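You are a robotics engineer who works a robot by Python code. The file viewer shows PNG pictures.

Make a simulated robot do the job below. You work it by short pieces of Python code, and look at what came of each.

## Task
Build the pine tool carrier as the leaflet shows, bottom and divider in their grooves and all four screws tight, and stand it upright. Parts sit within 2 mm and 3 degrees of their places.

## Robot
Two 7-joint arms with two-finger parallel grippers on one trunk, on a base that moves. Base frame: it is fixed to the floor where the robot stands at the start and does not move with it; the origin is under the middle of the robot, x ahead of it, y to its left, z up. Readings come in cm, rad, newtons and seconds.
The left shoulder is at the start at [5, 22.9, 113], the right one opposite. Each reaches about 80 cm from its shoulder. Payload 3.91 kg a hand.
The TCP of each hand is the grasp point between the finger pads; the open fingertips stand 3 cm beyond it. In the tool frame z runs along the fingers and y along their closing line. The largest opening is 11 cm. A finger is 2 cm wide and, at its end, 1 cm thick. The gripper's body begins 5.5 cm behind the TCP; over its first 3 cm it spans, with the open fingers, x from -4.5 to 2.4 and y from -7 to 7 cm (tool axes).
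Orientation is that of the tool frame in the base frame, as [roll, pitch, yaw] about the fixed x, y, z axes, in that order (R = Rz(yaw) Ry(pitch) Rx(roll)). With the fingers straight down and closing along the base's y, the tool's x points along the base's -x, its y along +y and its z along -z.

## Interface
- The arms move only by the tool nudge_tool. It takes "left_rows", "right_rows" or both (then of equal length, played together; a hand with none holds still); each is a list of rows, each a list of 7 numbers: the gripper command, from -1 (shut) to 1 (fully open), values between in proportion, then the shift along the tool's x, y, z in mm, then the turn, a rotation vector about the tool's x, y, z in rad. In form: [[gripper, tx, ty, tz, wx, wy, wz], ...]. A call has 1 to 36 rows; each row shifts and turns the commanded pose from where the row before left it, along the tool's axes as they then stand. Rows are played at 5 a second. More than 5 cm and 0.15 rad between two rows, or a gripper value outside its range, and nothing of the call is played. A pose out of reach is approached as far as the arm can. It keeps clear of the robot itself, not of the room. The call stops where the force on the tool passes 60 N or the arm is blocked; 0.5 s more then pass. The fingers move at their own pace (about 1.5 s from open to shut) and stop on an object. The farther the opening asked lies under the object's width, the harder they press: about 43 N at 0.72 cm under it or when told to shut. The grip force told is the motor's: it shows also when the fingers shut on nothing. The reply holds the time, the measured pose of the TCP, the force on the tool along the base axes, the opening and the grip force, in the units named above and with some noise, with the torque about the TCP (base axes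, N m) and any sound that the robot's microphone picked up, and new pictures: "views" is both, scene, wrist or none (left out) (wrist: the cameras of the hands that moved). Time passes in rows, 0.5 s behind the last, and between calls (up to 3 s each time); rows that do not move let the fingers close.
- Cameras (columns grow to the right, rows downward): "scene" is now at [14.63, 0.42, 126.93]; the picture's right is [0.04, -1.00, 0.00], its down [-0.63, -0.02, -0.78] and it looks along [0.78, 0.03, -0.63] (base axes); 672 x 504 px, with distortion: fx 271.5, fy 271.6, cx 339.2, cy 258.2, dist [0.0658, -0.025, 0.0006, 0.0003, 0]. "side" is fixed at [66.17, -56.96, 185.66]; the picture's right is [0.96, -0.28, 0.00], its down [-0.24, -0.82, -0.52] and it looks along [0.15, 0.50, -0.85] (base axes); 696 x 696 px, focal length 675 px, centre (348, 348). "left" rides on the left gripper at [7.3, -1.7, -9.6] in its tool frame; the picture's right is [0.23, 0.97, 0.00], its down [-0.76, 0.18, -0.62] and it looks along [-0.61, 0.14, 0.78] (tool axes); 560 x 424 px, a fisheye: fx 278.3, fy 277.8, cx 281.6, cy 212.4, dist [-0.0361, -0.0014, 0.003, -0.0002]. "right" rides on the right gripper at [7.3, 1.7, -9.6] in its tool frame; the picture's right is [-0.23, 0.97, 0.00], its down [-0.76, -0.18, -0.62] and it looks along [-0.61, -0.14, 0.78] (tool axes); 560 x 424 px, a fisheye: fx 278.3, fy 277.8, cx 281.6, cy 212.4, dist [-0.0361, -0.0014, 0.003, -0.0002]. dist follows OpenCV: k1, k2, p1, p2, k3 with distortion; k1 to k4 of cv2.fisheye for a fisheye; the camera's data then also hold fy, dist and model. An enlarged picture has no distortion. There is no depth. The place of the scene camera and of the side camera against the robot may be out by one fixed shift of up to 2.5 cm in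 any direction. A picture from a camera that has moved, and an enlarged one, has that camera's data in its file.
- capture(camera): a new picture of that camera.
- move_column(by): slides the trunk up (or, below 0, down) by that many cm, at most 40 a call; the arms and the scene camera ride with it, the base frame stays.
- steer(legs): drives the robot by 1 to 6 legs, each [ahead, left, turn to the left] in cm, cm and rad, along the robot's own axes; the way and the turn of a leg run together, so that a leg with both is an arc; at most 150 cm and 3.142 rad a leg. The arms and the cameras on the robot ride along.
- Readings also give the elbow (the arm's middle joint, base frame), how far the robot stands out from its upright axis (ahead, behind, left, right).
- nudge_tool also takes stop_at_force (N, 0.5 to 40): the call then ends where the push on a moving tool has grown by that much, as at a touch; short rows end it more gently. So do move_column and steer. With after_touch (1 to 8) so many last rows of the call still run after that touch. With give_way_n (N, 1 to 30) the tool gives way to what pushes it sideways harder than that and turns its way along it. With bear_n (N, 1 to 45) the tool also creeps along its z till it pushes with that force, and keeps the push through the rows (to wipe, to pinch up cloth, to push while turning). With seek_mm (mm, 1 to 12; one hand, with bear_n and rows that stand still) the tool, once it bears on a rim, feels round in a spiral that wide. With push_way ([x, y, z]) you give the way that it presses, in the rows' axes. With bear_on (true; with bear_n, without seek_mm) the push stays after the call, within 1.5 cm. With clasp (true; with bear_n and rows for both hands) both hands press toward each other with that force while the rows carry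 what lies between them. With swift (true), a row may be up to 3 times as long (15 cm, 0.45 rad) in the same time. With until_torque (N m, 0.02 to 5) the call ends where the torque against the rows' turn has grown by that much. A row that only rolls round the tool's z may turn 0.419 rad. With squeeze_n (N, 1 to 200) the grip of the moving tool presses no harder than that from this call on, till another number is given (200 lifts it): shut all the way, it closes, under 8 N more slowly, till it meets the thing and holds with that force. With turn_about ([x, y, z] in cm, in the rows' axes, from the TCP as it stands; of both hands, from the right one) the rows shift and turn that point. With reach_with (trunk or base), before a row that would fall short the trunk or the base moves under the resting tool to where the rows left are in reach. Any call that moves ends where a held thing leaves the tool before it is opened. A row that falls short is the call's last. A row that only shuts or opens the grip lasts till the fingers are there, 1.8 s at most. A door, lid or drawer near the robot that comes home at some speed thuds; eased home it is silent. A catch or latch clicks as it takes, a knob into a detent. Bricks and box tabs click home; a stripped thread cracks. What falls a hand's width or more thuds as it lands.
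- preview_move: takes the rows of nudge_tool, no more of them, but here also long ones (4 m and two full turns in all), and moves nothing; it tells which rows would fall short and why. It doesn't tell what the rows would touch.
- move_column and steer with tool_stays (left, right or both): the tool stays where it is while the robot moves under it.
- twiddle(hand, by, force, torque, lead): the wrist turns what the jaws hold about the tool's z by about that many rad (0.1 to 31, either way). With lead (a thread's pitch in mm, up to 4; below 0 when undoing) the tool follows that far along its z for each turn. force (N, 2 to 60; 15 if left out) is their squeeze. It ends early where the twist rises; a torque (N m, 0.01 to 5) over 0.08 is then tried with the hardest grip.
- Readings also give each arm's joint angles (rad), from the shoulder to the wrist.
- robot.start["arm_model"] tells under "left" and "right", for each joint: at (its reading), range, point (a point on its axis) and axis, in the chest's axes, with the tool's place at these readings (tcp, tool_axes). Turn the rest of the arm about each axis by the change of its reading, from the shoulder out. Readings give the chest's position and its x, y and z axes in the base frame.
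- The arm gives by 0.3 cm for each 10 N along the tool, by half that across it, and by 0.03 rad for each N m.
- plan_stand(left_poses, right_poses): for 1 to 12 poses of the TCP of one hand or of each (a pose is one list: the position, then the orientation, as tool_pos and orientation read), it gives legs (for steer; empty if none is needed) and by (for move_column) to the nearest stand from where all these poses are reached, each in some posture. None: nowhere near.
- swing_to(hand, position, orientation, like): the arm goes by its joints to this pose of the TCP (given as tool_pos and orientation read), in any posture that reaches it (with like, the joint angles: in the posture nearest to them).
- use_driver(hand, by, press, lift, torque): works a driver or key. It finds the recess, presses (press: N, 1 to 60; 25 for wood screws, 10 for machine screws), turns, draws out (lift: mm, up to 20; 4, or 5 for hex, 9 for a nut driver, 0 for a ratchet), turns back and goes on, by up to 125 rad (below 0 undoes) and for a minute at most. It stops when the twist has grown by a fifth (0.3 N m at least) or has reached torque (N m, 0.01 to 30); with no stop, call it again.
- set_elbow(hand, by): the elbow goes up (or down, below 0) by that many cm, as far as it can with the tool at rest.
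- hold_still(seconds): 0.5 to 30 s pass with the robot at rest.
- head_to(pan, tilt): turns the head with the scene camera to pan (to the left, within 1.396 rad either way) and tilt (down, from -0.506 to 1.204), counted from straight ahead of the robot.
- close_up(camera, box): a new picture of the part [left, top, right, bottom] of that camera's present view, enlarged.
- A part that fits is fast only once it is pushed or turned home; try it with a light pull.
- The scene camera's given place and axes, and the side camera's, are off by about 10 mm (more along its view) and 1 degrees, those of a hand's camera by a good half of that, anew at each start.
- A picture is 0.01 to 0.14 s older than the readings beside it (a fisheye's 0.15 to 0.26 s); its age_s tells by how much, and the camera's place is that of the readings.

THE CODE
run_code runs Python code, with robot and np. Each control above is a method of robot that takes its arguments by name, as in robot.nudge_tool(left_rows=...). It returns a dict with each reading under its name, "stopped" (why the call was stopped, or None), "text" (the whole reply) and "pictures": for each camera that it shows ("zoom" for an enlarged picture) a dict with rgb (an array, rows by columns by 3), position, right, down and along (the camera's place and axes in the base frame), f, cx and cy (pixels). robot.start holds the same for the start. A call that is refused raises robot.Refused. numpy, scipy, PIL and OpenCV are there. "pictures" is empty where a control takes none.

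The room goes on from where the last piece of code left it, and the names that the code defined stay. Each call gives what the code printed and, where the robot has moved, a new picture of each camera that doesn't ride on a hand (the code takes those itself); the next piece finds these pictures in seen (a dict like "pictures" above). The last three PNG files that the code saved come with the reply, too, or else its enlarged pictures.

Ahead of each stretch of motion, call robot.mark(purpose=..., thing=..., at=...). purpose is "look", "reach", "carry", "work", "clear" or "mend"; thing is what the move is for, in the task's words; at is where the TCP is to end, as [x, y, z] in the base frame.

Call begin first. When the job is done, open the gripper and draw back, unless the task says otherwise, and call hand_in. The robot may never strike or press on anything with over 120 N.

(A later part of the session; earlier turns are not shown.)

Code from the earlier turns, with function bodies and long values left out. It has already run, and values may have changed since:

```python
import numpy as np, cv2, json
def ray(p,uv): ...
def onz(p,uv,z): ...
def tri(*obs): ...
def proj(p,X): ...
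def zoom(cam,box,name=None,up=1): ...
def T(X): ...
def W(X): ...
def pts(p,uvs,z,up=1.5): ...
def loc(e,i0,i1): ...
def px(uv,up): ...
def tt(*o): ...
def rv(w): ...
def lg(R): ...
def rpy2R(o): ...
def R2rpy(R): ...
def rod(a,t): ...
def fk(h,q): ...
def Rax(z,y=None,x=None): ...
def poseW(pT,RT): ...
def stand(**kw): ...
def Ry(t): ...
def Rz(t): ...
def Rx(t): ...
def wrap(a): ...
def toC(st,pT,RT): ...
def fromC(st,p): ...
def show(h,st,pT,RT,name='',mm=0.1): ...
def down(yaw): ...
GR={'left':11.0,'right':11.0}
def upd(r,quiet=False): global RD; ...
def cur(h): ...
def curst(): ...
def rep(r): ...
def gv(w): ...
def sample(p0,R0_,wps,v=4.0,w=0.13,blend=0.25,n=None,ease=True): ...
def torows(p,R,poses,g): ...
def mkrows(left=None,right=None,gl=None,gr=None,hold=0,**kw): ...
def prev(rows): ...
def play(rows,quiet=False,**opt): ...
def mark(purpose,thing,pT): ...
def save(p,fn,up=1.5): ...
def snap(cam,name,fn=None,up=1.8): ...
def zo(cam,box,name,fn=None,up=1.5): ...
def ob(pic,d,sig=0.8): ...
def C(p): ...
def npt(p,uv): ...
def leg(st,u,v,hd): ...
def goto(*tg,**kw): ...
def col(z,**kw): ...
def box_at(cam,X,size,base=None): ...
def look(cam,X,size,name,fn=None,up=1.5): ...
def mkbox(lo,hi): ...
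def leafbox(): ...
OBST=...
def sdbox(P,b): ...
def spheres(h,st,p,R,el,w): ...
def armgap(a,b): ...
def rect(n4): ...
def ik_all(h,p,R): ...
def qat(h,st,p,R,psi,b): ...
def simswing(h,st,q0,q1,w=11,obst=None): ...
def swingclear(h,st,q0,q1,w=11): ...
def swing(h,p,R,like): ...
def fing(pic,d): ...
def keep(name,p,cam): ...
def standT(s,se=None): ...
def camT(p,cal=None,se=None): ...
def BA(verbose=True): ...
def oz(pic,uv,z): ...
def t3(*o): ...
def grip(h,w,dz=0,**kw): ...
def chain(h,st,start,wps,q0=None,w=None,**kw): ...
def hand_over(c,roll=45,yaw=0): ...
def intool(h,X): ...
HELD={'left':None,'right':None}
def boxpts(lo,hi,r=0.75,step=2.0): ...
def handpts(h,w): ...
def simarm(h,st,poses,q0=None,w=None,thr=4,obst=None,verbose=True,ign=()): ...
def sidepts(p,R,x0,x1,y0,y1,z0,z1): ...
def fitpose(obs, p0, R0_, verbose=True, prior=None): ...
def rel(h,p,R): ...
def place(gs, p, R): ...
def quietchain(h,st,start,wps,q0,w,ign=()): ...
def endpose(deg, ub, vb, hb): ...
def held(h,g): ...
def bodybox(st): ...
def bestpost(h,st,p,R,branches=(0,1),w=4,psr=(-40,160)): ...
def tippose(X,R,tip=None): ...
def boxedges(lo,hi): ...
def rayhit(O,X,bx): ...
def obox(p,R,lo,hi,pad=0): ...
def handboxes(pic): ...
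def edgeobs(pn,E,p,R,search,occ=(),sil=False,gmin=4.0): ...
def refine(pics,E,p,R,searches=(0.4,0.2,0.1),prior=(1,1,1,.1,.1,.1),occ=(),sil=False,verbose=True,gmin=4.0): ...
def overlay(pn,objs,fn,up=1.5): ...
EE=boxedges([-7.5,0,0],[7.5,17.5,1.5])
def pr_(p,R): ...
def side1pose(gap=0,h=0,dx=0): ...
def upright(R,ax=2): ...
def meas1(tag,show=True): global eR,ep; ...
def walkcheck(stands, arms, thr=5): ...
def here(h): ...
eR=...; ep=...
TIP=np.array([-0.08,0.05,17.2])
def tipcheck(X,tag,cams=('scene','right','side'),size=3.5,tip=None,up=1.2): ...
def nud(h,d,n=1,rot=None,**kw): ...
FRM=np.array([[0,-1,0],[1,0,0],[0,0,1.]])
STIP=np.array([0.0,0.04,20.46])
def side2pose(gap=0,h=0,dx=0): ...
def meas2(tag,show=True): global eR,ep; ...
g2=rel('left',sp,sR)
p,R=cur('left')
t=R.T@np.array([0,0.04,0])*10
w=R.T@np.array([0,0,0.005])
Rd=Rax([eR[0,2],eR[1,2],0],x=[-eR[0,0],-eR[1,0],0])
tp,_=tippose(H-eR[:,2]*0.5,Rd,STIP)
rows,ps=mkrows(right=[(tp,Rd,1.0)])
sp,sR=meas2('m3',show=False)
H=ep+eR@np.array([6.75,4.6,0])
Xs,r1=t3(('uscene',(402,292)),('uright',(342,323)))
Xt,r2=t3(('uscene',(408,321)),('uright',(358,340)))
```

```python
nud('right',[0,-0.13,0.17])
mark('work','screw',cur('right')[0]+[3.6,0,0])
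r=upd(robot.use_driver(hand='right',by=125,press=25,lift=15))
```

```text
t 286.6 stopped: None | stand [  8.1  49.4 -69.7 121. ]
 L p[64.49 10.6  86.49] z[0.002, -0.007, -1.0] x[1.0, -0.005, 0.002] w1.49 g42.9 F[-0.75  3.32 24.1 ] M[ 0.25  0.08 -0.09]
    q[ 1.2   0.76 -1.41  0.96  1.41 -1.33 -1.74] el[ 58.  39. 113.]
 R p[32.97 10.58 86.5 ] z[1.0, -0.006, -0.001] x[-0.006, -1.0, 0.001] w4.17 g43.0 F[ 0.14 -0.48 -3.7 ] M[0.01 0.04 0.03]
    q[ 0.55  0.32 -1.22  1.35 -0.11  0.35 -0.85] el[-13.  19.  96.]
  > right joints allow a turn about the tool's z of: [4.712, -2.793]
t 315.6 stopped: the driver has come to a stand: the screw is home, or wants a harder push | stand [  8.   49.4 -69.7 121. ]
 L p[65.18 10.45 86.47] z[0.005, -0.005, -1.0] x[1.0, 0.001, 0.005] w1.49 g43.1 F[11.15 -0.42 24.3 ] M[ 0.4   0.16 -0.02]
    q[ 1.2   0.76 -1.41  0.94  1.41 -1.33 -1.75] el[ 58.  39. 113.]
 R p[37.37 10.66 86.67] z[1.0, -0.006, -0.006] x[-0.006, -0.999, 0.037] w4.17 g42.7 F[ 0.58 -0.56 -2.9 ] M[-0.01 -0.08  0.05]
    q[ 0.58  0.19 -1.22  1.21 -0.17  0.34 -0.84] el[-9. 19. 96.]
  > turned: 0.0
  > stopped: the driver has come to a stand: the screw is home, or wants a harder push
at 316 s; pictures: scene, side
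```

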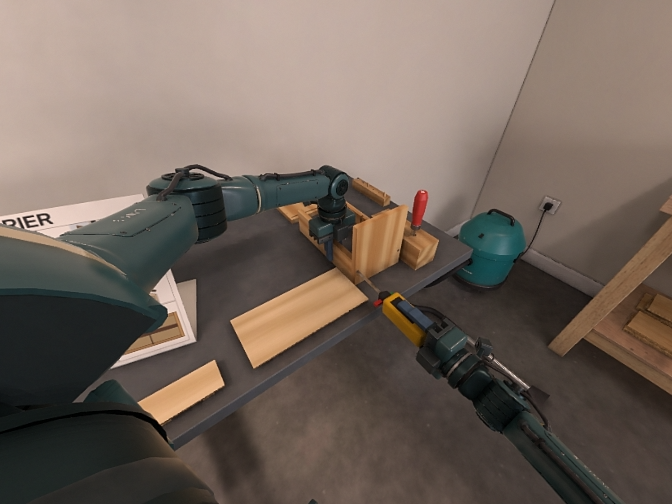

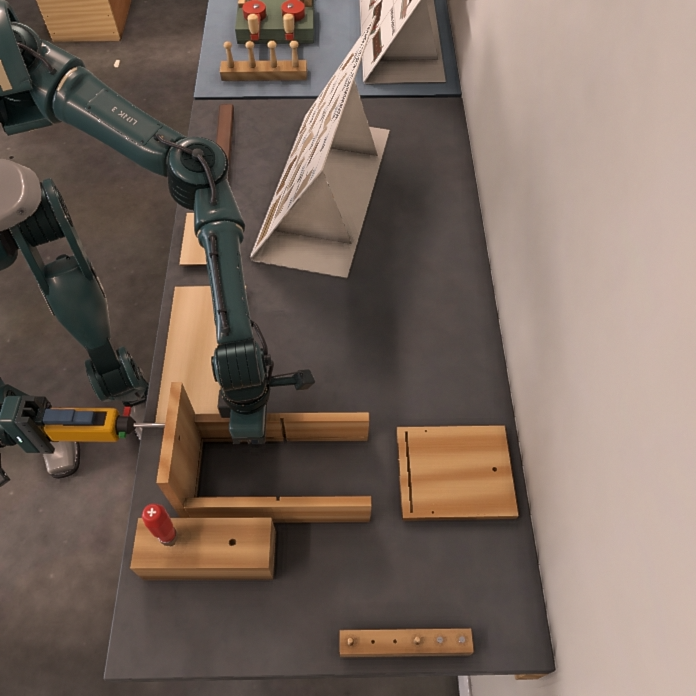

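```python
sp0,sR0=held('left',g2);ep=ep+(sp0-sp)*[1,1,0]
sp,sR=meas2('m4',show=False)
H=ep+eR@np.array([6.75,4.6,0]);tipcheck(H,'u',tip=TIP,size=4)
```

```text
edge fit n {'Sm4': 171, 'Dm4': 121, 'Dm4b': 131, 'Sm4b': 89} med|e| mm 0.08 shift [-0.03  0.01 -0.  ] rot [-0.04 -0.    0.11]
edge fit n {'Sm4': 65, 'Dm4': 80, 'Dm4b': 23, 'Sm4b': 30} med|e| mm 0.13 shift [-0.12  0.06  0.08] rot [-0.02  0.14  0.07]
[54.46  3.93 82.  ] [[-0.0012, -0.0014, 1.0], [1.0, 0.001, 0.0012], [-0.001, 1.0, 0.0014]]
[ 7.41 -0.04 15.  ] [[0.0001, 0.0, -1.0], [-0.0003, 1.0, 0.0], [1.0, 0.0003, 0.0001]]
pilot in end frame [6.66 4.56 1.55] far end [ 6.67  4.56 28.47]
scene tip,target [[402.0, 299.0], [405.0, 302.0]]
right tip,target [[344.0, 339.0], [337.0, 350.0]]
side tip,target [[427.0, 419.0], [411.0, 409.0]]
at 316 s; pictures: a.png, b.png, c.png
```

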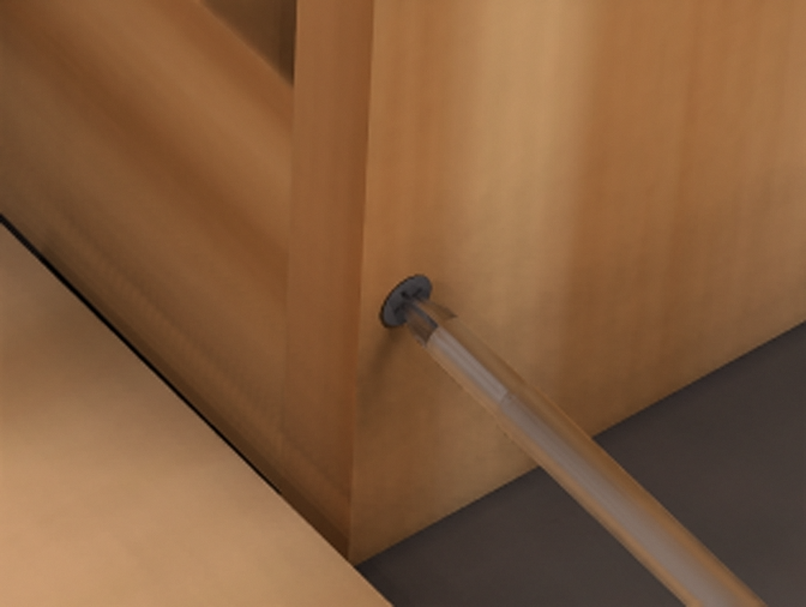

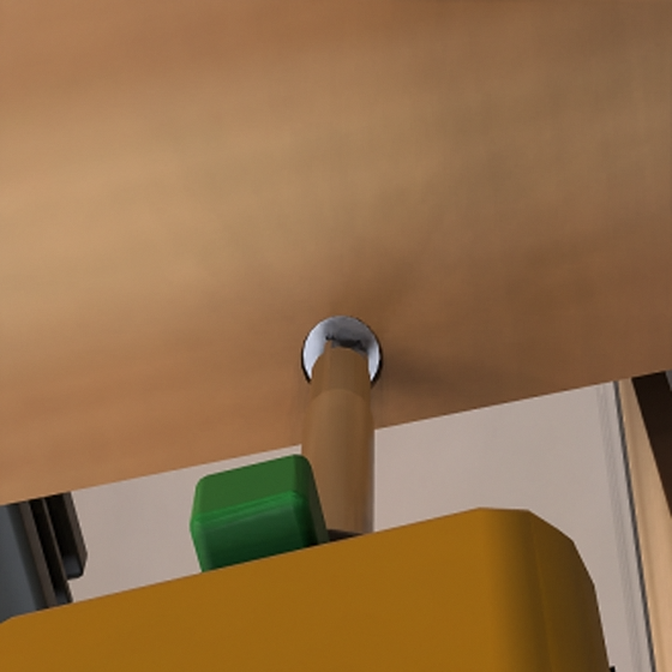

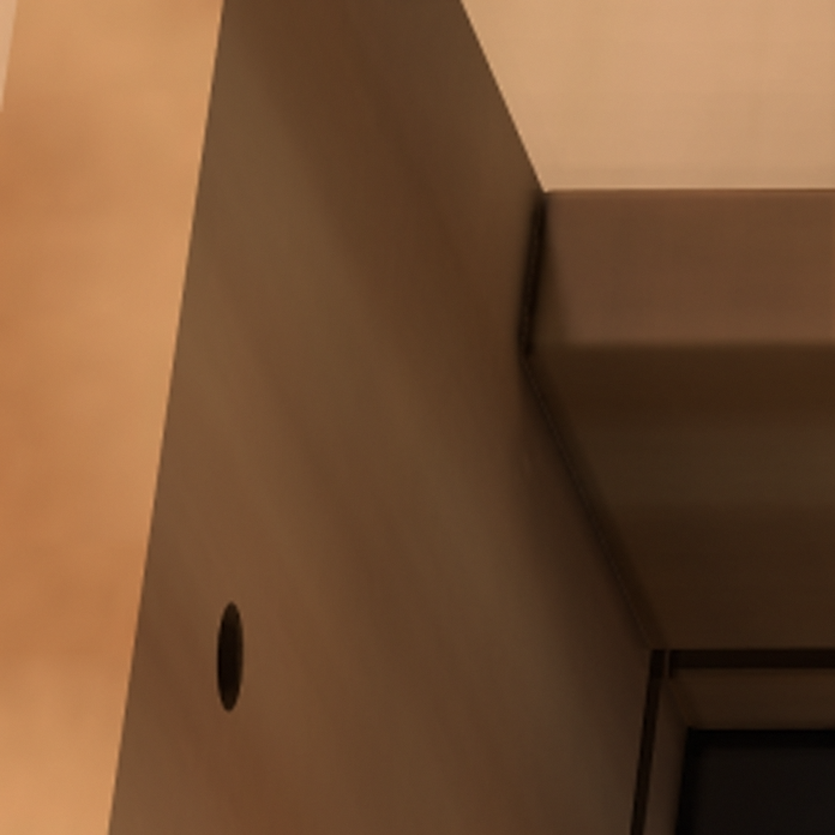

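```python
look('right',np.array([52,24,83.]),26,'sp1','a.png',2)
look('scene',np.array([[48,12,82],[48,41,82],[61,41,83.5],[61,12,83.5]]),3,'sp2','b.png',2)
look('scene',np.array([[48,45,82],[48,58.5,82],[54,58.5,83.5],[54,45,83.5]]),3,'sp3','c.png',1.5)
```

```text
at 316 s; pictures: a.png, b.png, c.png
```

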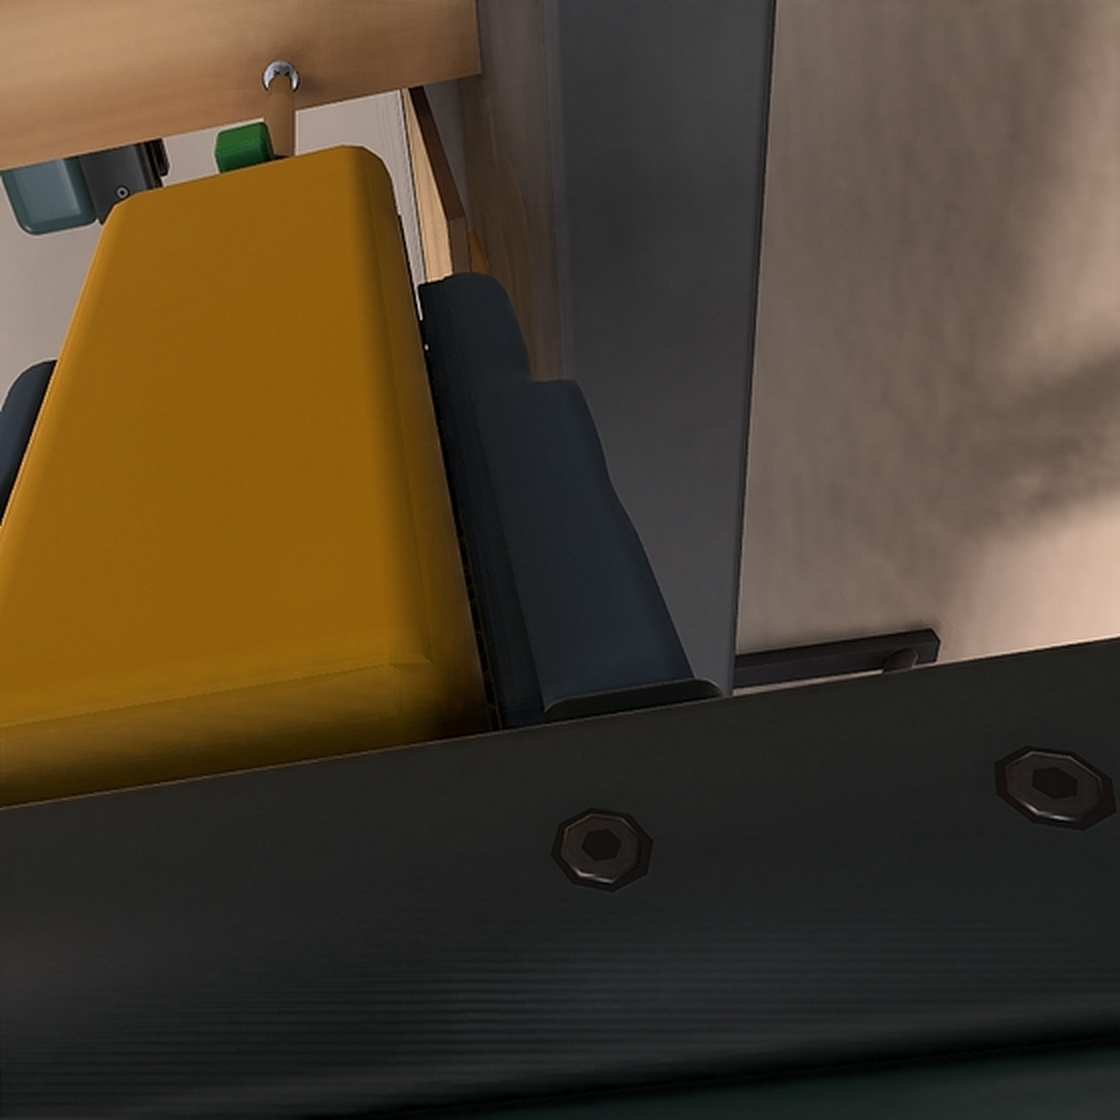

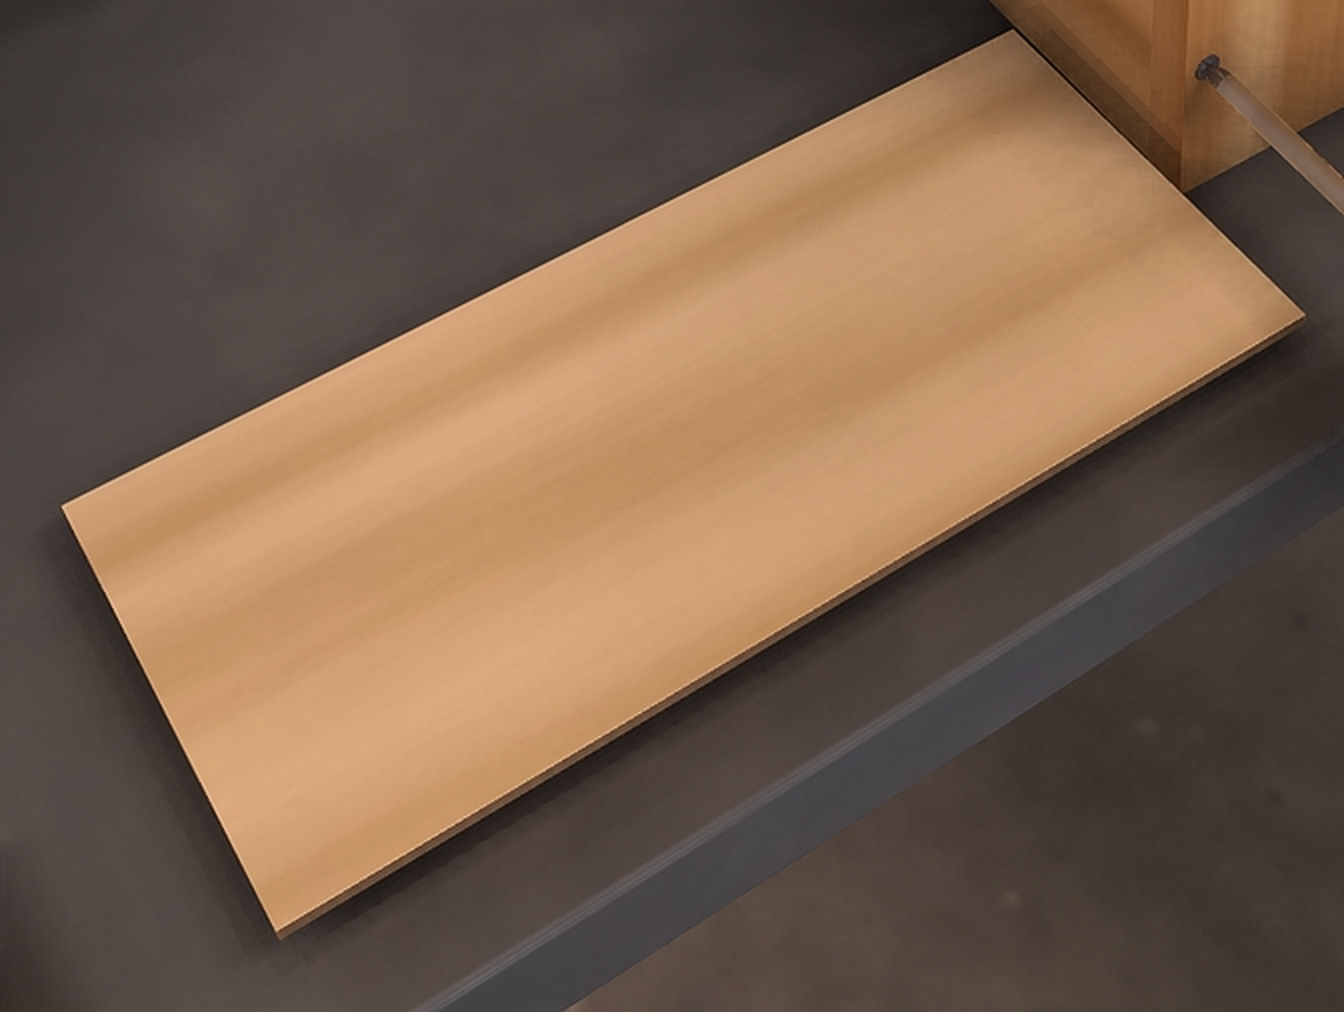

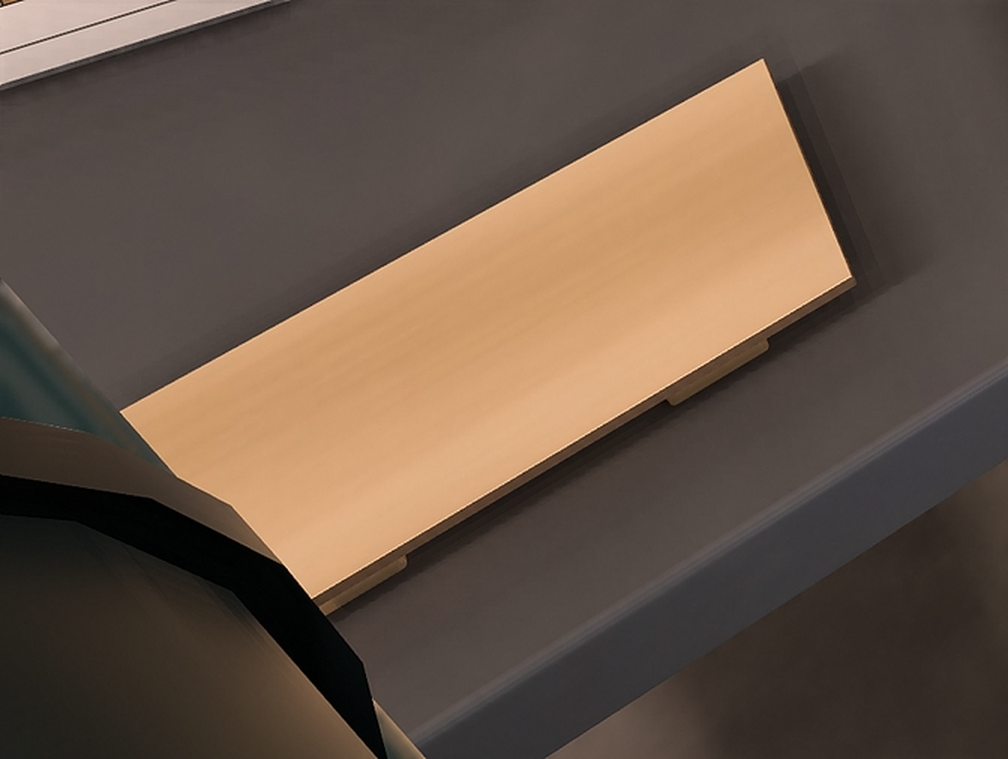

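```python
st=curst();pl,Rl=cur('left');pr,Rr=cur('right')
gE=rel('left',ep,eR);print(gE)
fp=np.array([80.5,26,82.])
FP=np.vstack([boxpts([-7.5,0,0],[7.5,17.5,1.5]),boxpts([-7.5,0,1.5],[-6,7.5,28.5]),boxpts([6,0,1.5],[7.5,7.5,28.5])])
HL=FP.copy();HL[:,:3]=gE[0]+FP[:,:3]@gE[1].T;HELD['left']=HL
for k in('end1','side1','staged'): OBST.pop(k,None)
HELD['right']=HELD['right'][HELD['right'][:,2]<17.5]
wp=[place(gE,ep+[0.3,0.2,3.2],eR)+(2,)]+[place(gE,ep+(fp-ep)*s+[0,0,h],Ry(-np.pi/2*t)@eR) for t,s,h in((.25,.3,4),(.5,.6,4),(.75,.85,3.5))]+[place(gE,fp+[0,0,2],FRM),place(gE,fp+[0,0,0.6],FRM)+(1.5,)]
Rh=Rz(np.radians(st[2]));Rrest=(fromC(st,[33,-34,-8]),Rh@Rax([1,1,0],x=[1,-1,0]))
rows,ps=mkrows(left=wp,right=[(pr+[-8,0,0.5],Rr,2.5),Rrest],w=0.11)
a=simarm('left',st,ps['left']);b=simarm('right',st,ps['right']);print(armgap(a,b));prev(rows)
print([np.round(x[0][:],1) for x in ps['right'][:4]],[np.round(x[0][:],1) for x in ps['left'][:4]])
```

```text
(array([-10.76,   6.48,   4.45]), array([[ 0.,  0.,  1.],
       [-1.,  0.,  0.],
       [-0., -1.,  0.]]))
left n 20 end q [ 1.01  1.24 -1.84  1.72 -0.18 -1.79 -0.8 ] el [ 62.  54. 114.] psi 103 min margin 0.22 maxstep 0.12 {('table', 'finger'): (1.9, 0), ('table', 'held'): (0.5, 0), ('block', 'held'): (1.5, 0), ('red', 'held'): (3.2, 0), ('bottom', 'finger'): (3.0, 0), ('bottom', 'held'): (0.6, 0), ('bottom', 'wrist'): (3.5, 19)}
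right n 20 end q [ 0.05  2.26 -1.01  2.26  1.09  1.18 -1.28] el [-35.  28. 139.] psi 129 min margin 0.20 maxstep 0.43 {('bottom', 'held'): (3.1, 0)}
(0.3, 'held', 'held')
preview: every row is in reach
[array([37. , 10.7, 86.7]), array([35.7, 10.7, 86.8]), array([33.7, 10.7, 86.9]), array([31.5, 10.7, 87.1])] [array([65.2, 10.5, 86.9]), array([65.3, 10.6, 88. ]), array([65.9, 11.2, 89.5]), array([66.9, 12.5, 91. ])]
at 316 s; pictures: scene, side
```

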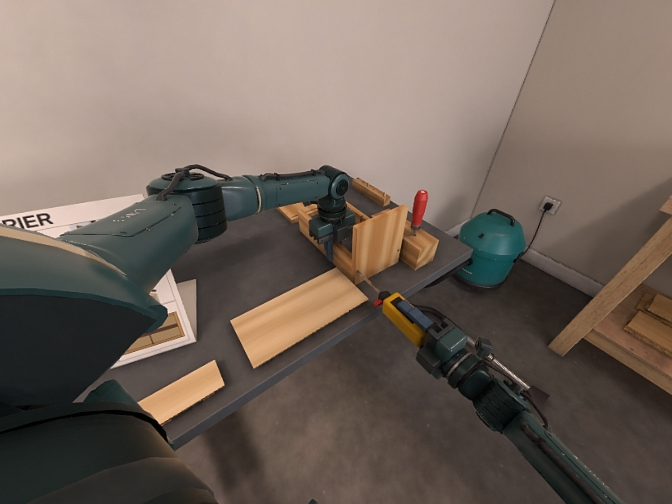

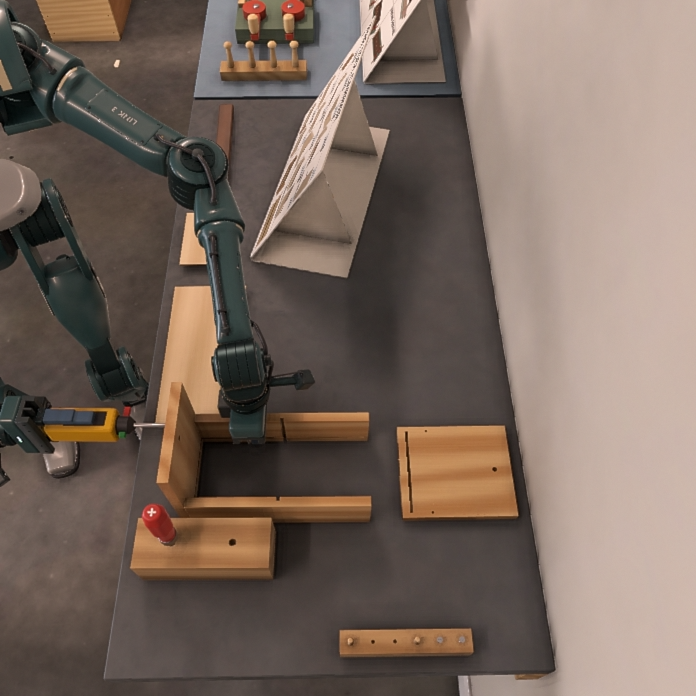

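```python
for rp,yaw in(([40,-25,-9],90),([38,-30,-9],90),([42,-28,-9],70),([45,-30,-9],55),([36,-22,-9],100)):
    a_=np.radians(yaw);Rrest=(fromC(st,rp),Rh@Rax([np.cos(a_),np.sin(a_),0],x=[np.sin(a_),-np.cos(a_),0]))
    print(rp,yaw,end=' ');o,_,_=chain('right',st,(pr,Rr),[(pr+[-8,0,0.5],Rr,2.5),Rrest])
```

```text
[40, -25, -9] 90 right n 16 end q [ 0.86  1.37 -1.04  1.76 -0.11  1.2  -0.15] el [-38.  20. 117.] psi 77 min margin 0.60 maxstep 0.12 {('bottom', 'held'): (3.1, 0)}
[38, -30, -9] 90 right n 17 end q [ 0.73  1.47 -0.95  1.71 -0.06  1.35 -0.21] el [-39.  22. 118.] psi 79 min margin 0.60 maxstep 0.13 {('bottom', 'held'): (3.1, 0)}
[42, -28, -9] 70 right n 17 end q [ 0.47  1.53 -0.73  1.88  0.08  0.9  -0.31] el [-40.  24. 119.] psi 82 min margin 0.55 maxstep 0.11 {('bottom', 'held'): (3.1, 0)}
[45, -30, -9] 55 right n 17 end q [ 0.69  1.59 -0.99  1.93  0.3   0.65 -0.49] el [-40.  25. 121.] psi 85 min margin 0.51 maxstep 0.22 {('bottom', 'held'): (3.1, 0)}
[36, -22, -9] 100 right n 16 end q [ 0.94  1.36 -1.14  1.86 -0.13  1.26 -0.16] el [-37.  20. 117.] psi 79 min margin 0.60 maxstep 0.13 {('bottom', 'held'): (3.1, 0)}
at 316 s; pictures: none, as the robot has not moved
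```

```python
Rrest=(fromC(st,[38,-28,-9]),Rh@Rax([0,1,0],x=[1,0,0]))
rows,ps=mkrows(left=wp[:-1],right=[(pr+[-8,0,0.5],Rr,2.5),Rrest],w=0.11)
rows['left_rows']=[[-1,0,0,0,0,0,0]]*2+rows['left_rows'];rows['right_rows']=rows['right_rows']+[[-1,0,0,0,0,0,0]]*2
prev(rows)
mark('carry','frame of end and sides',wp[-1][0])
play(rows)
```

```text
preview: every row is in reach
t 321.0 stopped: None | stand [  8.3  49.3 -69.7 121. ]
 L p[75.7  32.58 93.12] z[1.0, -0.008, 0.005] x[-0.005, -0.013, 1.0] w1.49 g42.8 F[-0.51 -0.04 -4.8 ] M[ 0.36 -0.06  0.  ]
    q[ 0.99  1.24 -1.83  1.73 -0.2  -1.8  -0.81] el[ 61.  54. 114.]
 R p[ -5.09   4.29 112.2 ] z[0.939, 0.344, -0.003] x[0.344, -0.939, -0.004] w4.17 g42.9 F[ 0.63  0.7  -3.5 ] M[-0.02  0.06 -0.03]
    q[ 0.9   1.49 -1.14  1.78 -0.04  1.28 -0.23] el[-39.  22. 119.]
  > left joints allow a turn about the tool's z of: [2.443, -4.014]
  > right joints allow a turn about the tool's z of: [3.142, -2.793]
at 321 s; pictures: scene, side
```

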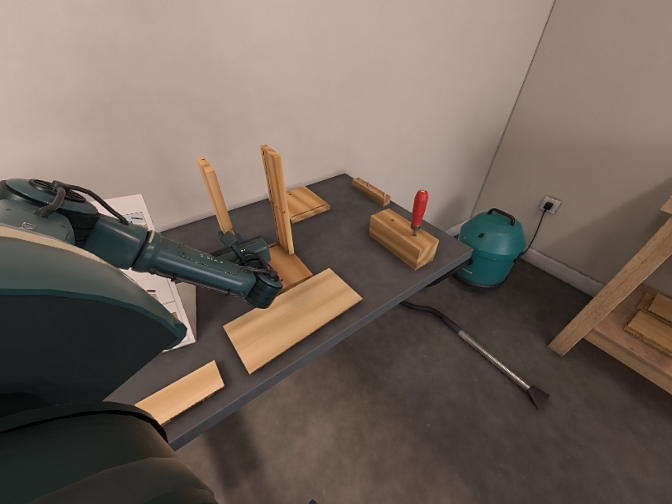

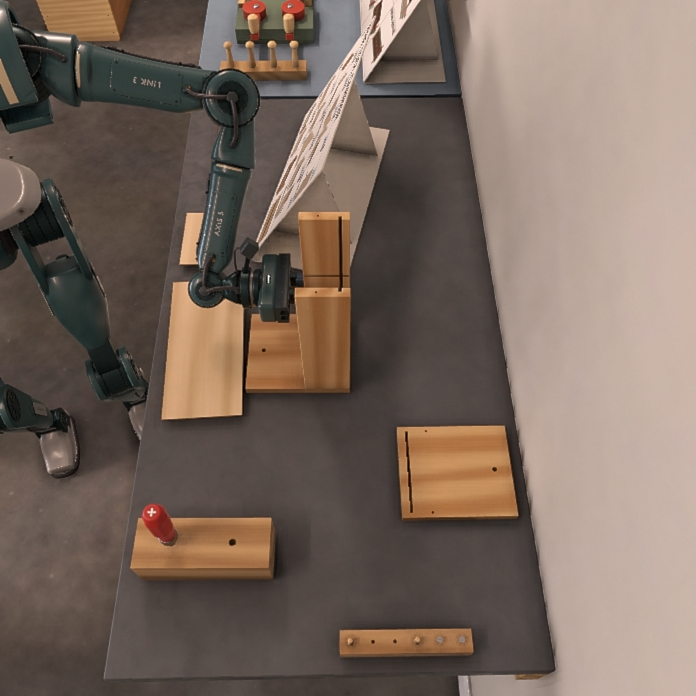

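```python
ES1=boxedges([-7.5,0,1.5],[-6,7.5,28.46]);ES2=boxedges([6,0,1.5],[7.5,7.5,28.46])
EF=EE+ES1+ES2
def frameocc(p,R): return [obox(p,R,[-7.5,0,0],[7.5,17.5,1.5],-0.05),obox(p,R,[-7.5,0,1.5],[-6,7.5,28.46],-0.05),obox(p,R,[6,0,1.5],[7.5,7.5,28.46],-0.05)]
ep,eR=held('left',gE);pr_(ep,eR)
SP=sidepts(ep,eR,-7.5,7.5,0,17.5,0,28.5)
look('scene',SP,2,'Sf');look('side',SP,2,'Df')
ep,eR=refine(['Sf','Df'],EF,ep,eR,occ=frameocc(ep,eR),searches=(0.6,0.3,0.15,0.08));pr_(ep,eR)
overlay('Sf',[(EF,ep,eR)],'a.png',1.6);overlay('Df',[(EF,ep,eR)],'b.png',1.4)
EB=boxedges([-6.55,-14.05,-0.4],[6.55,14.05,0])
bp=np.array([54.7,27.4,83.57]);bR=Rz(np.radians(3))
SP=sidepts(bp,bR,-6.6,6.6,-14,14,-.4,0);look('scene',SP,3,'Sp');look('side',SP,3,'Dp')
bp,bR=refine(['Sp','Dp'],EB,bp,bR,searches=(0.8,0.4,0.15,0.08),sil=True);pr_(bp,bR)
overlay('Sp',[(EB,bp,bR)],'c.png',1.6)
```

```text
[80.15 26.2  82.3 ] [[0.0045, -1.0, -0.0011], [0.9999, 0.0045, -0.0131], [0.0131, -0.0011, 0.9999]]
edge fit n {'Sf': 157, 'Df': 249} med|e| mm 0.15 shift [-0.16  0.01 -0.05] rot [0.35 0.01 0.01]
[79.98 26.22 82.25] [[0.0044, -1.0, -0.0009], [0.9998, 0.0044, -0.0192], [0.0192, -0.0008, 0.9998]]
edge fit n {'Sp': 101, 'Dp': 116} med|e| mm 0.07 shift [0.17 0.29 0.1 ] rot [-0.15  1.49  0.38]
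[54.87 27.69 83.67] [[0.9979, -0.059, 0.026], [0.0589, 0.9983, 0.0027], [-0.0261, -0.0012, 0.9997]]
at 321 s; pictures: a.png, b.png, c.png
```

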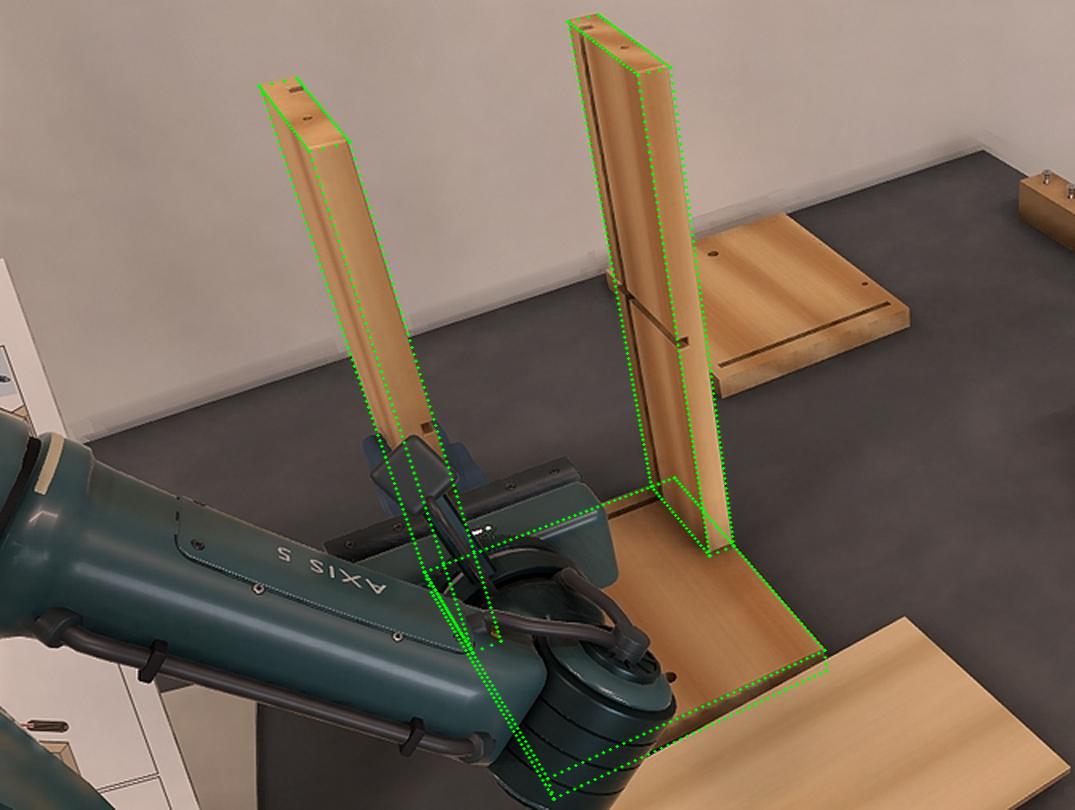

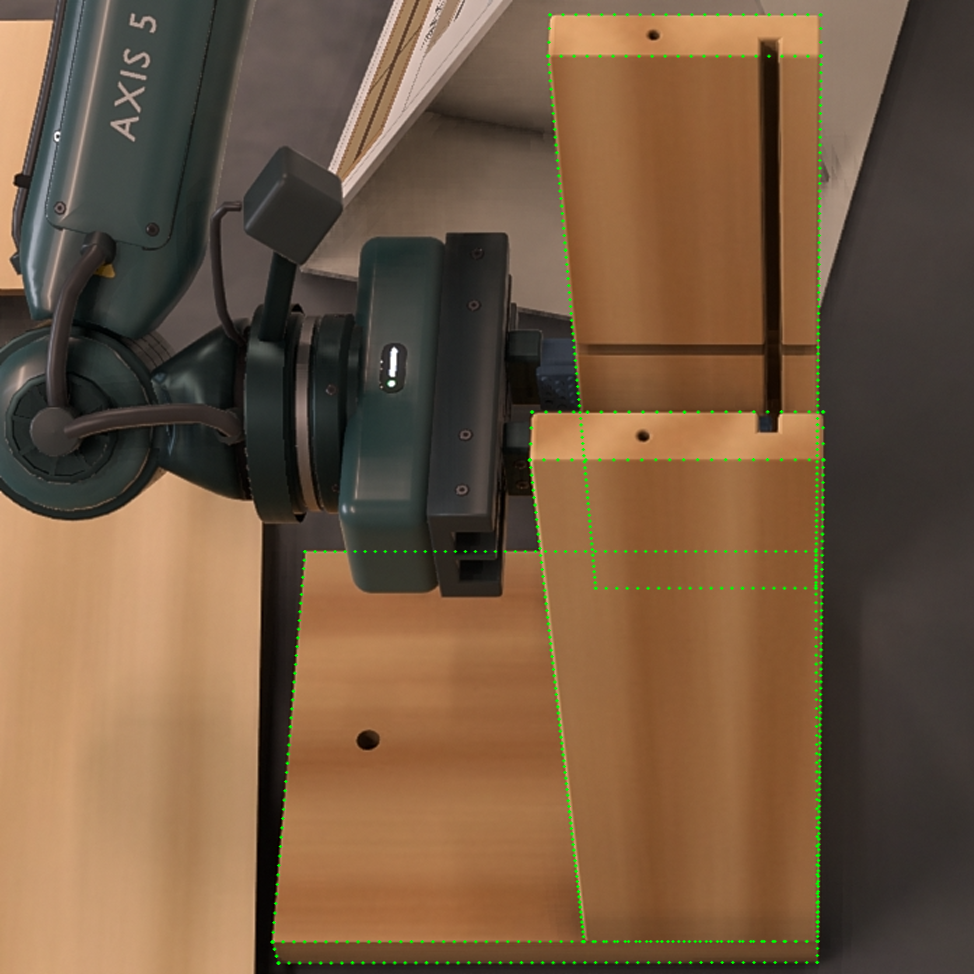

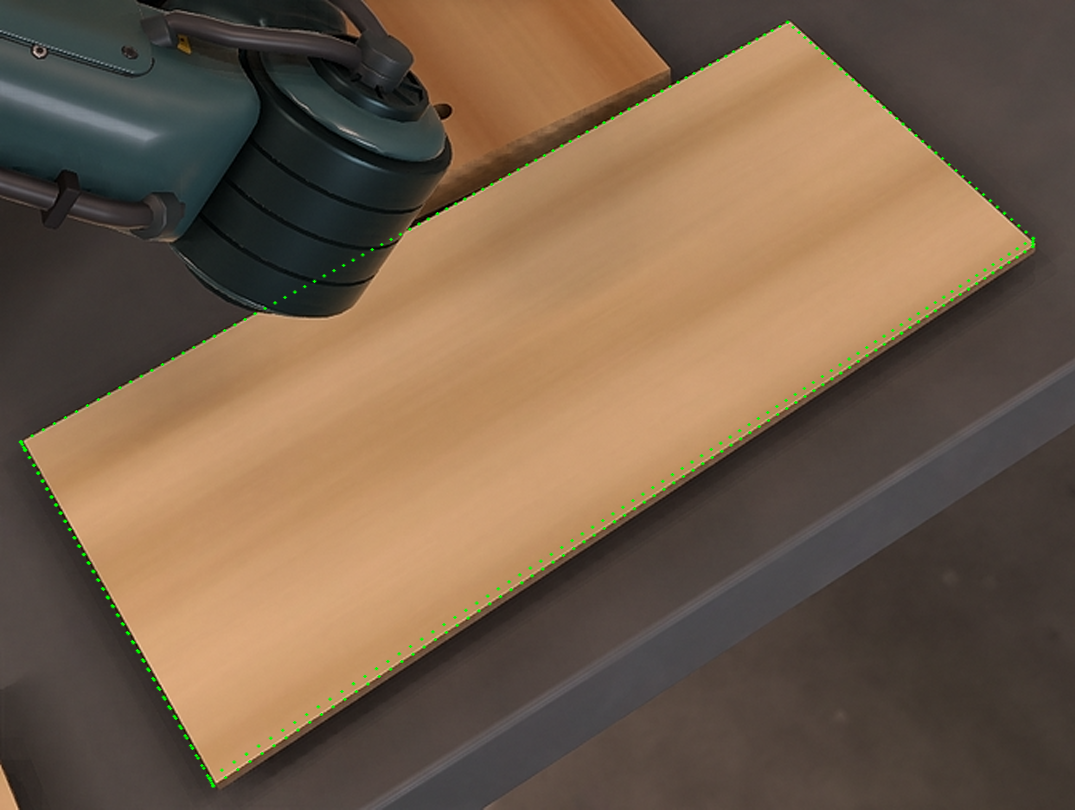

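```python
gE=rel('left',ep,eR);pl,Rl=cur('left')
fp=np.array([80.7,26.1,82.0]);pp,pR=place(gE,fp,FRM)
rows,ps=mkrows(left=[(pp+[0,0,0.12],pR,0.4),(pp-[0,0,0.05],pR,0.2)],ease=False)
play(rows,stop_at_force=6)
```

```text
t 322.0 stopped: None | stand [  8.2  49.2 -69.7 121. ]
 L p[76.35 32.75 92.61] z[1.0, -0.007, 0.003] x[-0.003, 0.007, 1.0] w1.49 g42.7 F[ 0.6   0.07 -3.9 ] M[ 0.32 -0.13 -0.02]
    q[ 0.98  1.24 -1.83  1.7  -0.2  -1.77 -0.78] el[ 61.  54. 114.]
 R p[ -5.11   4.25 112.17] z[0.939, 0.344, -0.003] x[0.344, -0.939, -0.004] w4.17 g42.6 F[-0.59 -0.48 -2.  ] M[0.01 0.04 0.03]
    q[ 0.9   1.49 -1.14  1.78 -0.04  1.28 -0.23] el[-39.  22. 119.]
  > left joints allow a turn about the tool's z of: [2.443, -4.014]
at 322 s; pictures: scene, side
```

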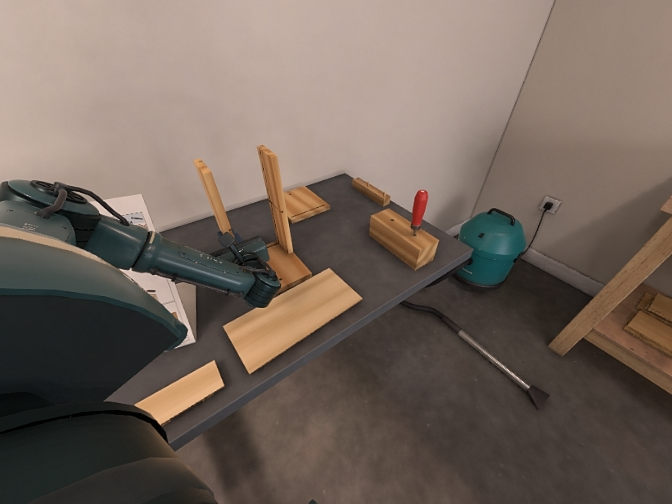

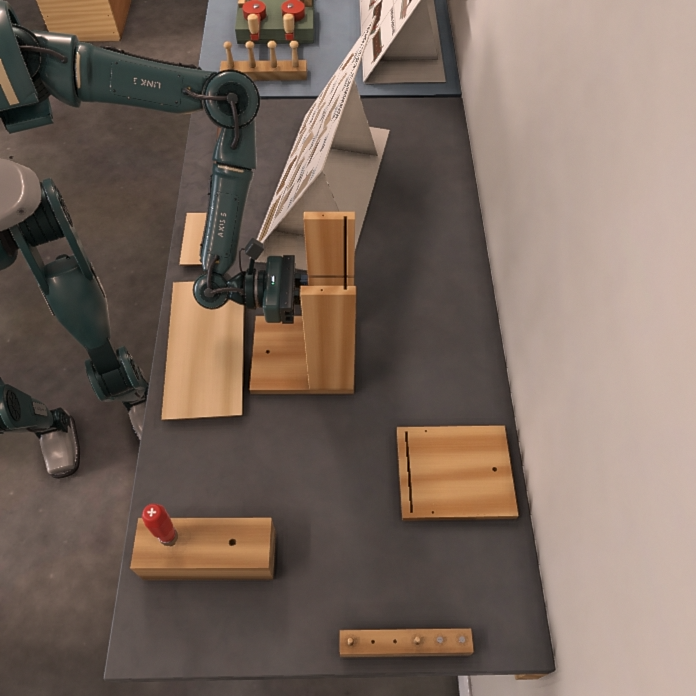

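```python
ep,eR=fp.copy(),FRM.copy()
def setframe(): 
    for n,b in zip(('end1','side1','side2'),frameocc(ep,eR)): OBST[n]=(b[0],b[1],b[2]+0.05)
setframe();HELD['left']=None
OBST['bottom']=obox(np.array([54.8,27.7,83.55]),Rz(np.radians(3.4)),[-6.6,-14.1,-0.4],[6.6,14.1,0])
Rpk=Rax([1,0,0],x=[0,1,0]);ppk=np.array([46.3,39.5,83.3])
Rin=Rax([0,-1,0],x=[0,0,1]);pin=np.array([79.3,34,138.])
print('pick')
for hd in(-45,-30,-15,0,15):
    res=[]
    for u in(-15,-10,-5,0,5):
        for v in(15,22,30,38,46,54):
            b=[bestpost('left',(u,v,hd,121),ppk+[d,0,0],Rpk,branches=(0,)) for d in(0,-6)]
            if all(b): res.append((min(x[0] for x in b),u,v,b[0][1],np.round(b[0][3],1).tolist()))
    print(hd,sorted(res,reverse=True)[:2])
print('insert')
for hd in(-60,-45,-30,-15,0,15):
    res=[]
    for u in(10,15,20,24):
        for v in(15,22,30,38,46,54):
            b=[bestpost('left',(u,v,hd,124),pin+[0,0,d],Rin,branches=(0,)) for d in(0,-25)]
            if all(b): res.append((min(x[0] for x in b),u,v,b[0][1],np.round(b[0][3],1).tolist()))
    print(hd,sorted(res,reverse=True)[:2])
```

```text
pick
-45 [(0.5, -15, 30, 60, [-0.3, 0.8, -0.4, 1.7, -1.2, -1.2, 0.6]), (0.5, -15, 22, 80, [-0.5, 1.0, -0.4, 1.7, -1.1, -1.3, 0.8])]
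-30 [(0.76, -15, 15, 80, [-0.2, 1.0, -0.6, 1.5, -1.2, -1.1, 0.8]), (0.68, -15, 22, 60, [-0.2, 0.8, -0.5, 1.6, -1.3, -1.0, 0.6])]
-15 [(0.93, -15, 15, 70, [0.2, 0.8, -0.9, 1.4, -1.3, -0.9, 0.7]), (0.78, -15, 22, 70, [0.4, 0.7, -1.0, 1.4, -1.2, -1.0, 0.6])]
0 [(0.96, -15, 15, 90, [0.8, 0.6, -1.6, 1.2, -1.1, -0.9, 0.8]), (0.85, -15, 22, 90, [0.8, 0.5, -1.6, 1.2, -1.0, -1.0, 0.7])]
15 [(0.78, -10, 15, 90, [0.8, 0.4, -1.6, 1.1, -1.2, -0.9, 0.8]), (0.7, -5, 15, 90, [0.8, 0.5, -1.6, 1.3, -1.2, -0.9, 0.7])]
insert
-60 [(0.6, 10, 54, 30, [0.9, 1.4, -0.2, 1.4, 2.2, -0.9, 2.4]), (0.6, 10, 38, 10, [-0.2, 1.3, 1.1, 1.4, 2.2, -1.3, 2.4])]
-45 [(0.63, 10, 54, 30, [1.3, 0.9, -0.6, 1.2, 2.1, -1.0, 2.4]), (0.62, 10, 46, 30, [1.3, 1.1, -0.6, 1.2, 2.2, -1.0, 2.3])]
-30 [(0.76, 10, 46, 30, [1.4, 0.6, -0.6, 0.9, 2.1, -1.1, 2.2]), (0.74, 10, 38, 20, [1.4, 0.7, -0.5, 1.0, 2.1, -1.3, 2.3])]
-15 [(0.73, 15, 38, 30, [1.4, 0.4, -0.5, 1.0, 2.1, -1.2, 2.3]), (0.68, 15, 46, 40, [1.5, 0.3, -0.7, 0.9, 2.1, -1.1, 2.2])]
0 [(0.66, 24, 30, 40, [1.4, 0.4, -0.6, 1.2, 2.2, -1.2, 2.3]), (0.65, 20, 30, 40, [1.5, 0.3, -0.6, 1.0, 2.2, -1.3, 2.2])]
15 [(0.47, 24, 22, 40, [1.5, 0.1, -0.6, 0.7, 2.2, -1.5, 2.1]), (0.42, 24, 30, 60, [1.6, 0.0, -0.9, 0.8, 2.4, -1.3, 2.1])]
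at 322 s; pictures: none, as the robot has not moved
```

```python
st=curst();pl,Rl=cur('left')
S9=(-13,22,-18,st[3])
Rpk=Rz(np.radians(-8))@Rax([1,0,0],x=[0,1,0]);ppk=np.array([46.0,40.3,83.3])
def relpose(S,S2,p,R):
    pc,Rc=toC(S,p,R);return fromC(S2,pc),Rz(np.radians(S2[2]))@Rc
pre=(ppk-Rpk[:,2]*8+[0,0,13],Rpk);pre8=relpose(S9,st,*pre);print(pre8)
wl=[(pl+[-7.5,0,0.3],Rl,2.5),pre8]
o,e,q=chain('left',st,(pl,Rl),wl,w=4.5)
walkcheck([st,S9],{'left':(st,*pre8,o[-1][1],4.5),'right':here('right')})
o,e,q=chain('left',S9,pre,[(ppk-Rpk[:,2]*6,Rpk),(ppk,Rpk)],q0=q,w=2)
```

```text
(array([55.12, 21.18, 96.3 ]), array([[ 0.86,  0.  ,  0.5 ],
       [ 0.5 ,  0.  , -0.86],
       [ 0.  ,  1.  ,  0.  ]]))
left n 20 end q [ 0.54  1.31 -1.44  2.17 -0.96 -1.28  0.55] el [ 61.  58. 113.] psi 95 min margin 0.04 maxstep 0.16 {('bottom', 'wrist'): (2.7, 0), ('bottom', 'forearm'): (3.5, 0), ('side2', 'finger'): (1.3, 3), ('side2', 'body'): (2.8, 0)}
walk {'hip umax': (33.4, 0)}
left n 8 end q [ 0.54  0.94 -1.45  1.51 -1.1  -1.13  0.82] el [ 16.  62. 104.] psi 92 min margin 0.37 maxstep 0.14 {('table', 'finger'): (-1.3, 7), ('bottom', 'finger'): (0.7, 6)}
at 322 s; pictures: none, as the robot has not moved
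```

```python
wl=[(pl+[-7.2,0.3,0.3],Rz(np.radians(-8))@Rl,2.5),pre8]
mark('clear','frame of end and sides',pre8[0])
r=robot.nudge_tool(left_rows=[[-1,-0.8,0,0,0,0,0],[gv(5.0),0,0,0,0,0,0]]);GR['left']=5.0;upd(r)
rows,ps=mkrows(left=wl,gl=lambda i,n:5.0 if i<n*0.5 else 2.4)
a=simarm('left',st,ps['left'],w=5);prev(rows)
```

```text
t 322.9 stopped: None | stand [  8.2  49.2 -69.7 121. ]
 L p[76.39 32.76 92.79] z[1.0, -0.002, -0.0] x[0.0, 0.018, 1.0] w4.98 g0.1 F[-0.32  0.01 -0.2 ] M[ 0.01 -0.01  0.  ]
    q[ 0.98  1.24 -1.82  1.7  -0.19 -1.78 -0.77] el[ 61.  54. 114.]
 R p[ -5.1    4.07 112.1 ] z[0.939, 0.344, -0.003] x[0.344, -0.939, -0.004] w4.17 g42.6 F[ 0.67  0.19 -3.  ] M[-0.02  0.07 -0.01]
    q[ 0.9   1.49 -1.14  1.78 -0.04  1.28 -0.23] el[-39.  22. 119.]
  > left joints allow a turn about the tool's z of: [2.443, -4.014]
left n 19 end q [ 0.88  1.3  -1.83  2.17 -0.92 -1.36  0.61] el [ 62.  56. 114.] psi 101 min margin 0.12 maxstep 0.12 {('bottom', 'wrist'): (2.9, 0), ('bottom', 'forearm'): (3.7, 0), ('side2', 'finger'): (1.4, 3), ('side2', 'body'): (2.8, 0)}
preview: every row is in reach
at 323 s; pictures: scene, side
```

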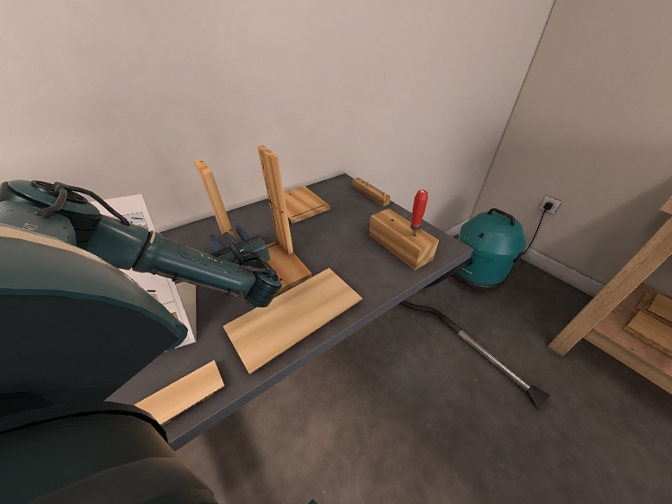

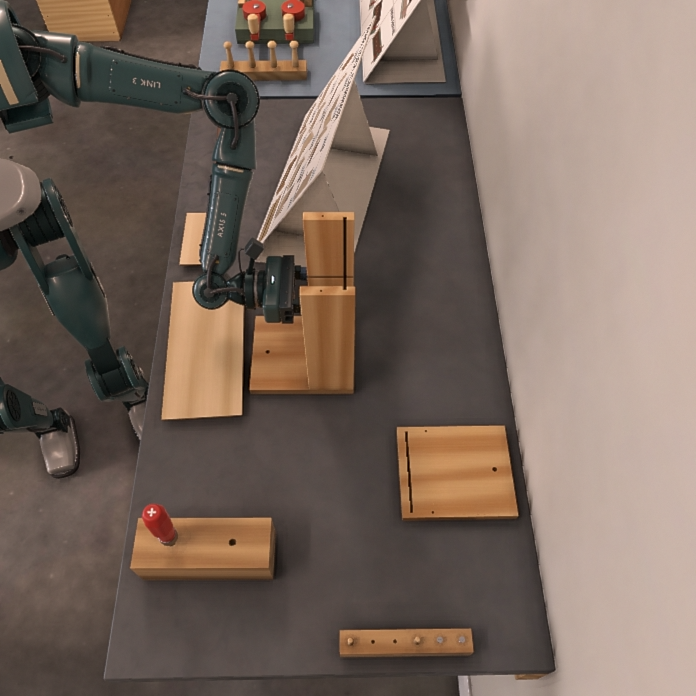

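```python
play(rows)
```

```text
t 327.2 stopped: None | stand [  8.2  49.4 -69.7 120.8]
 L p[54.89 21.12 96.14] z[0.501, -0.865, -0.002] x[0.865, 0.501, 0.002] w2.4 g0.0 F[ 0.33 -0.42  0.6 ] M[-0.01  0.04  0.02]
    q[ 0.92  1.29 -1.85  2.17 -0.91 -1.36  0.6 ] el[ 62.  55. 114.]
 R p[ -5.1    4.08 112.11] z[0.939, 0.344, -0.003] x[0.344, -0.939, -0.004] w4.17 g42.8 F[-0.47 -0.55 -2.9 ] M[-0.02  0.09  0.01]
    q[ 0.9   1.49 -1.14  1.78 -0.04  1.28 -0.22] el[-39.  22. 119.]
  > left joints allow a turn about the tool's z of: [3.665, -2.443]
at 327 s; pictures: scene, side
```

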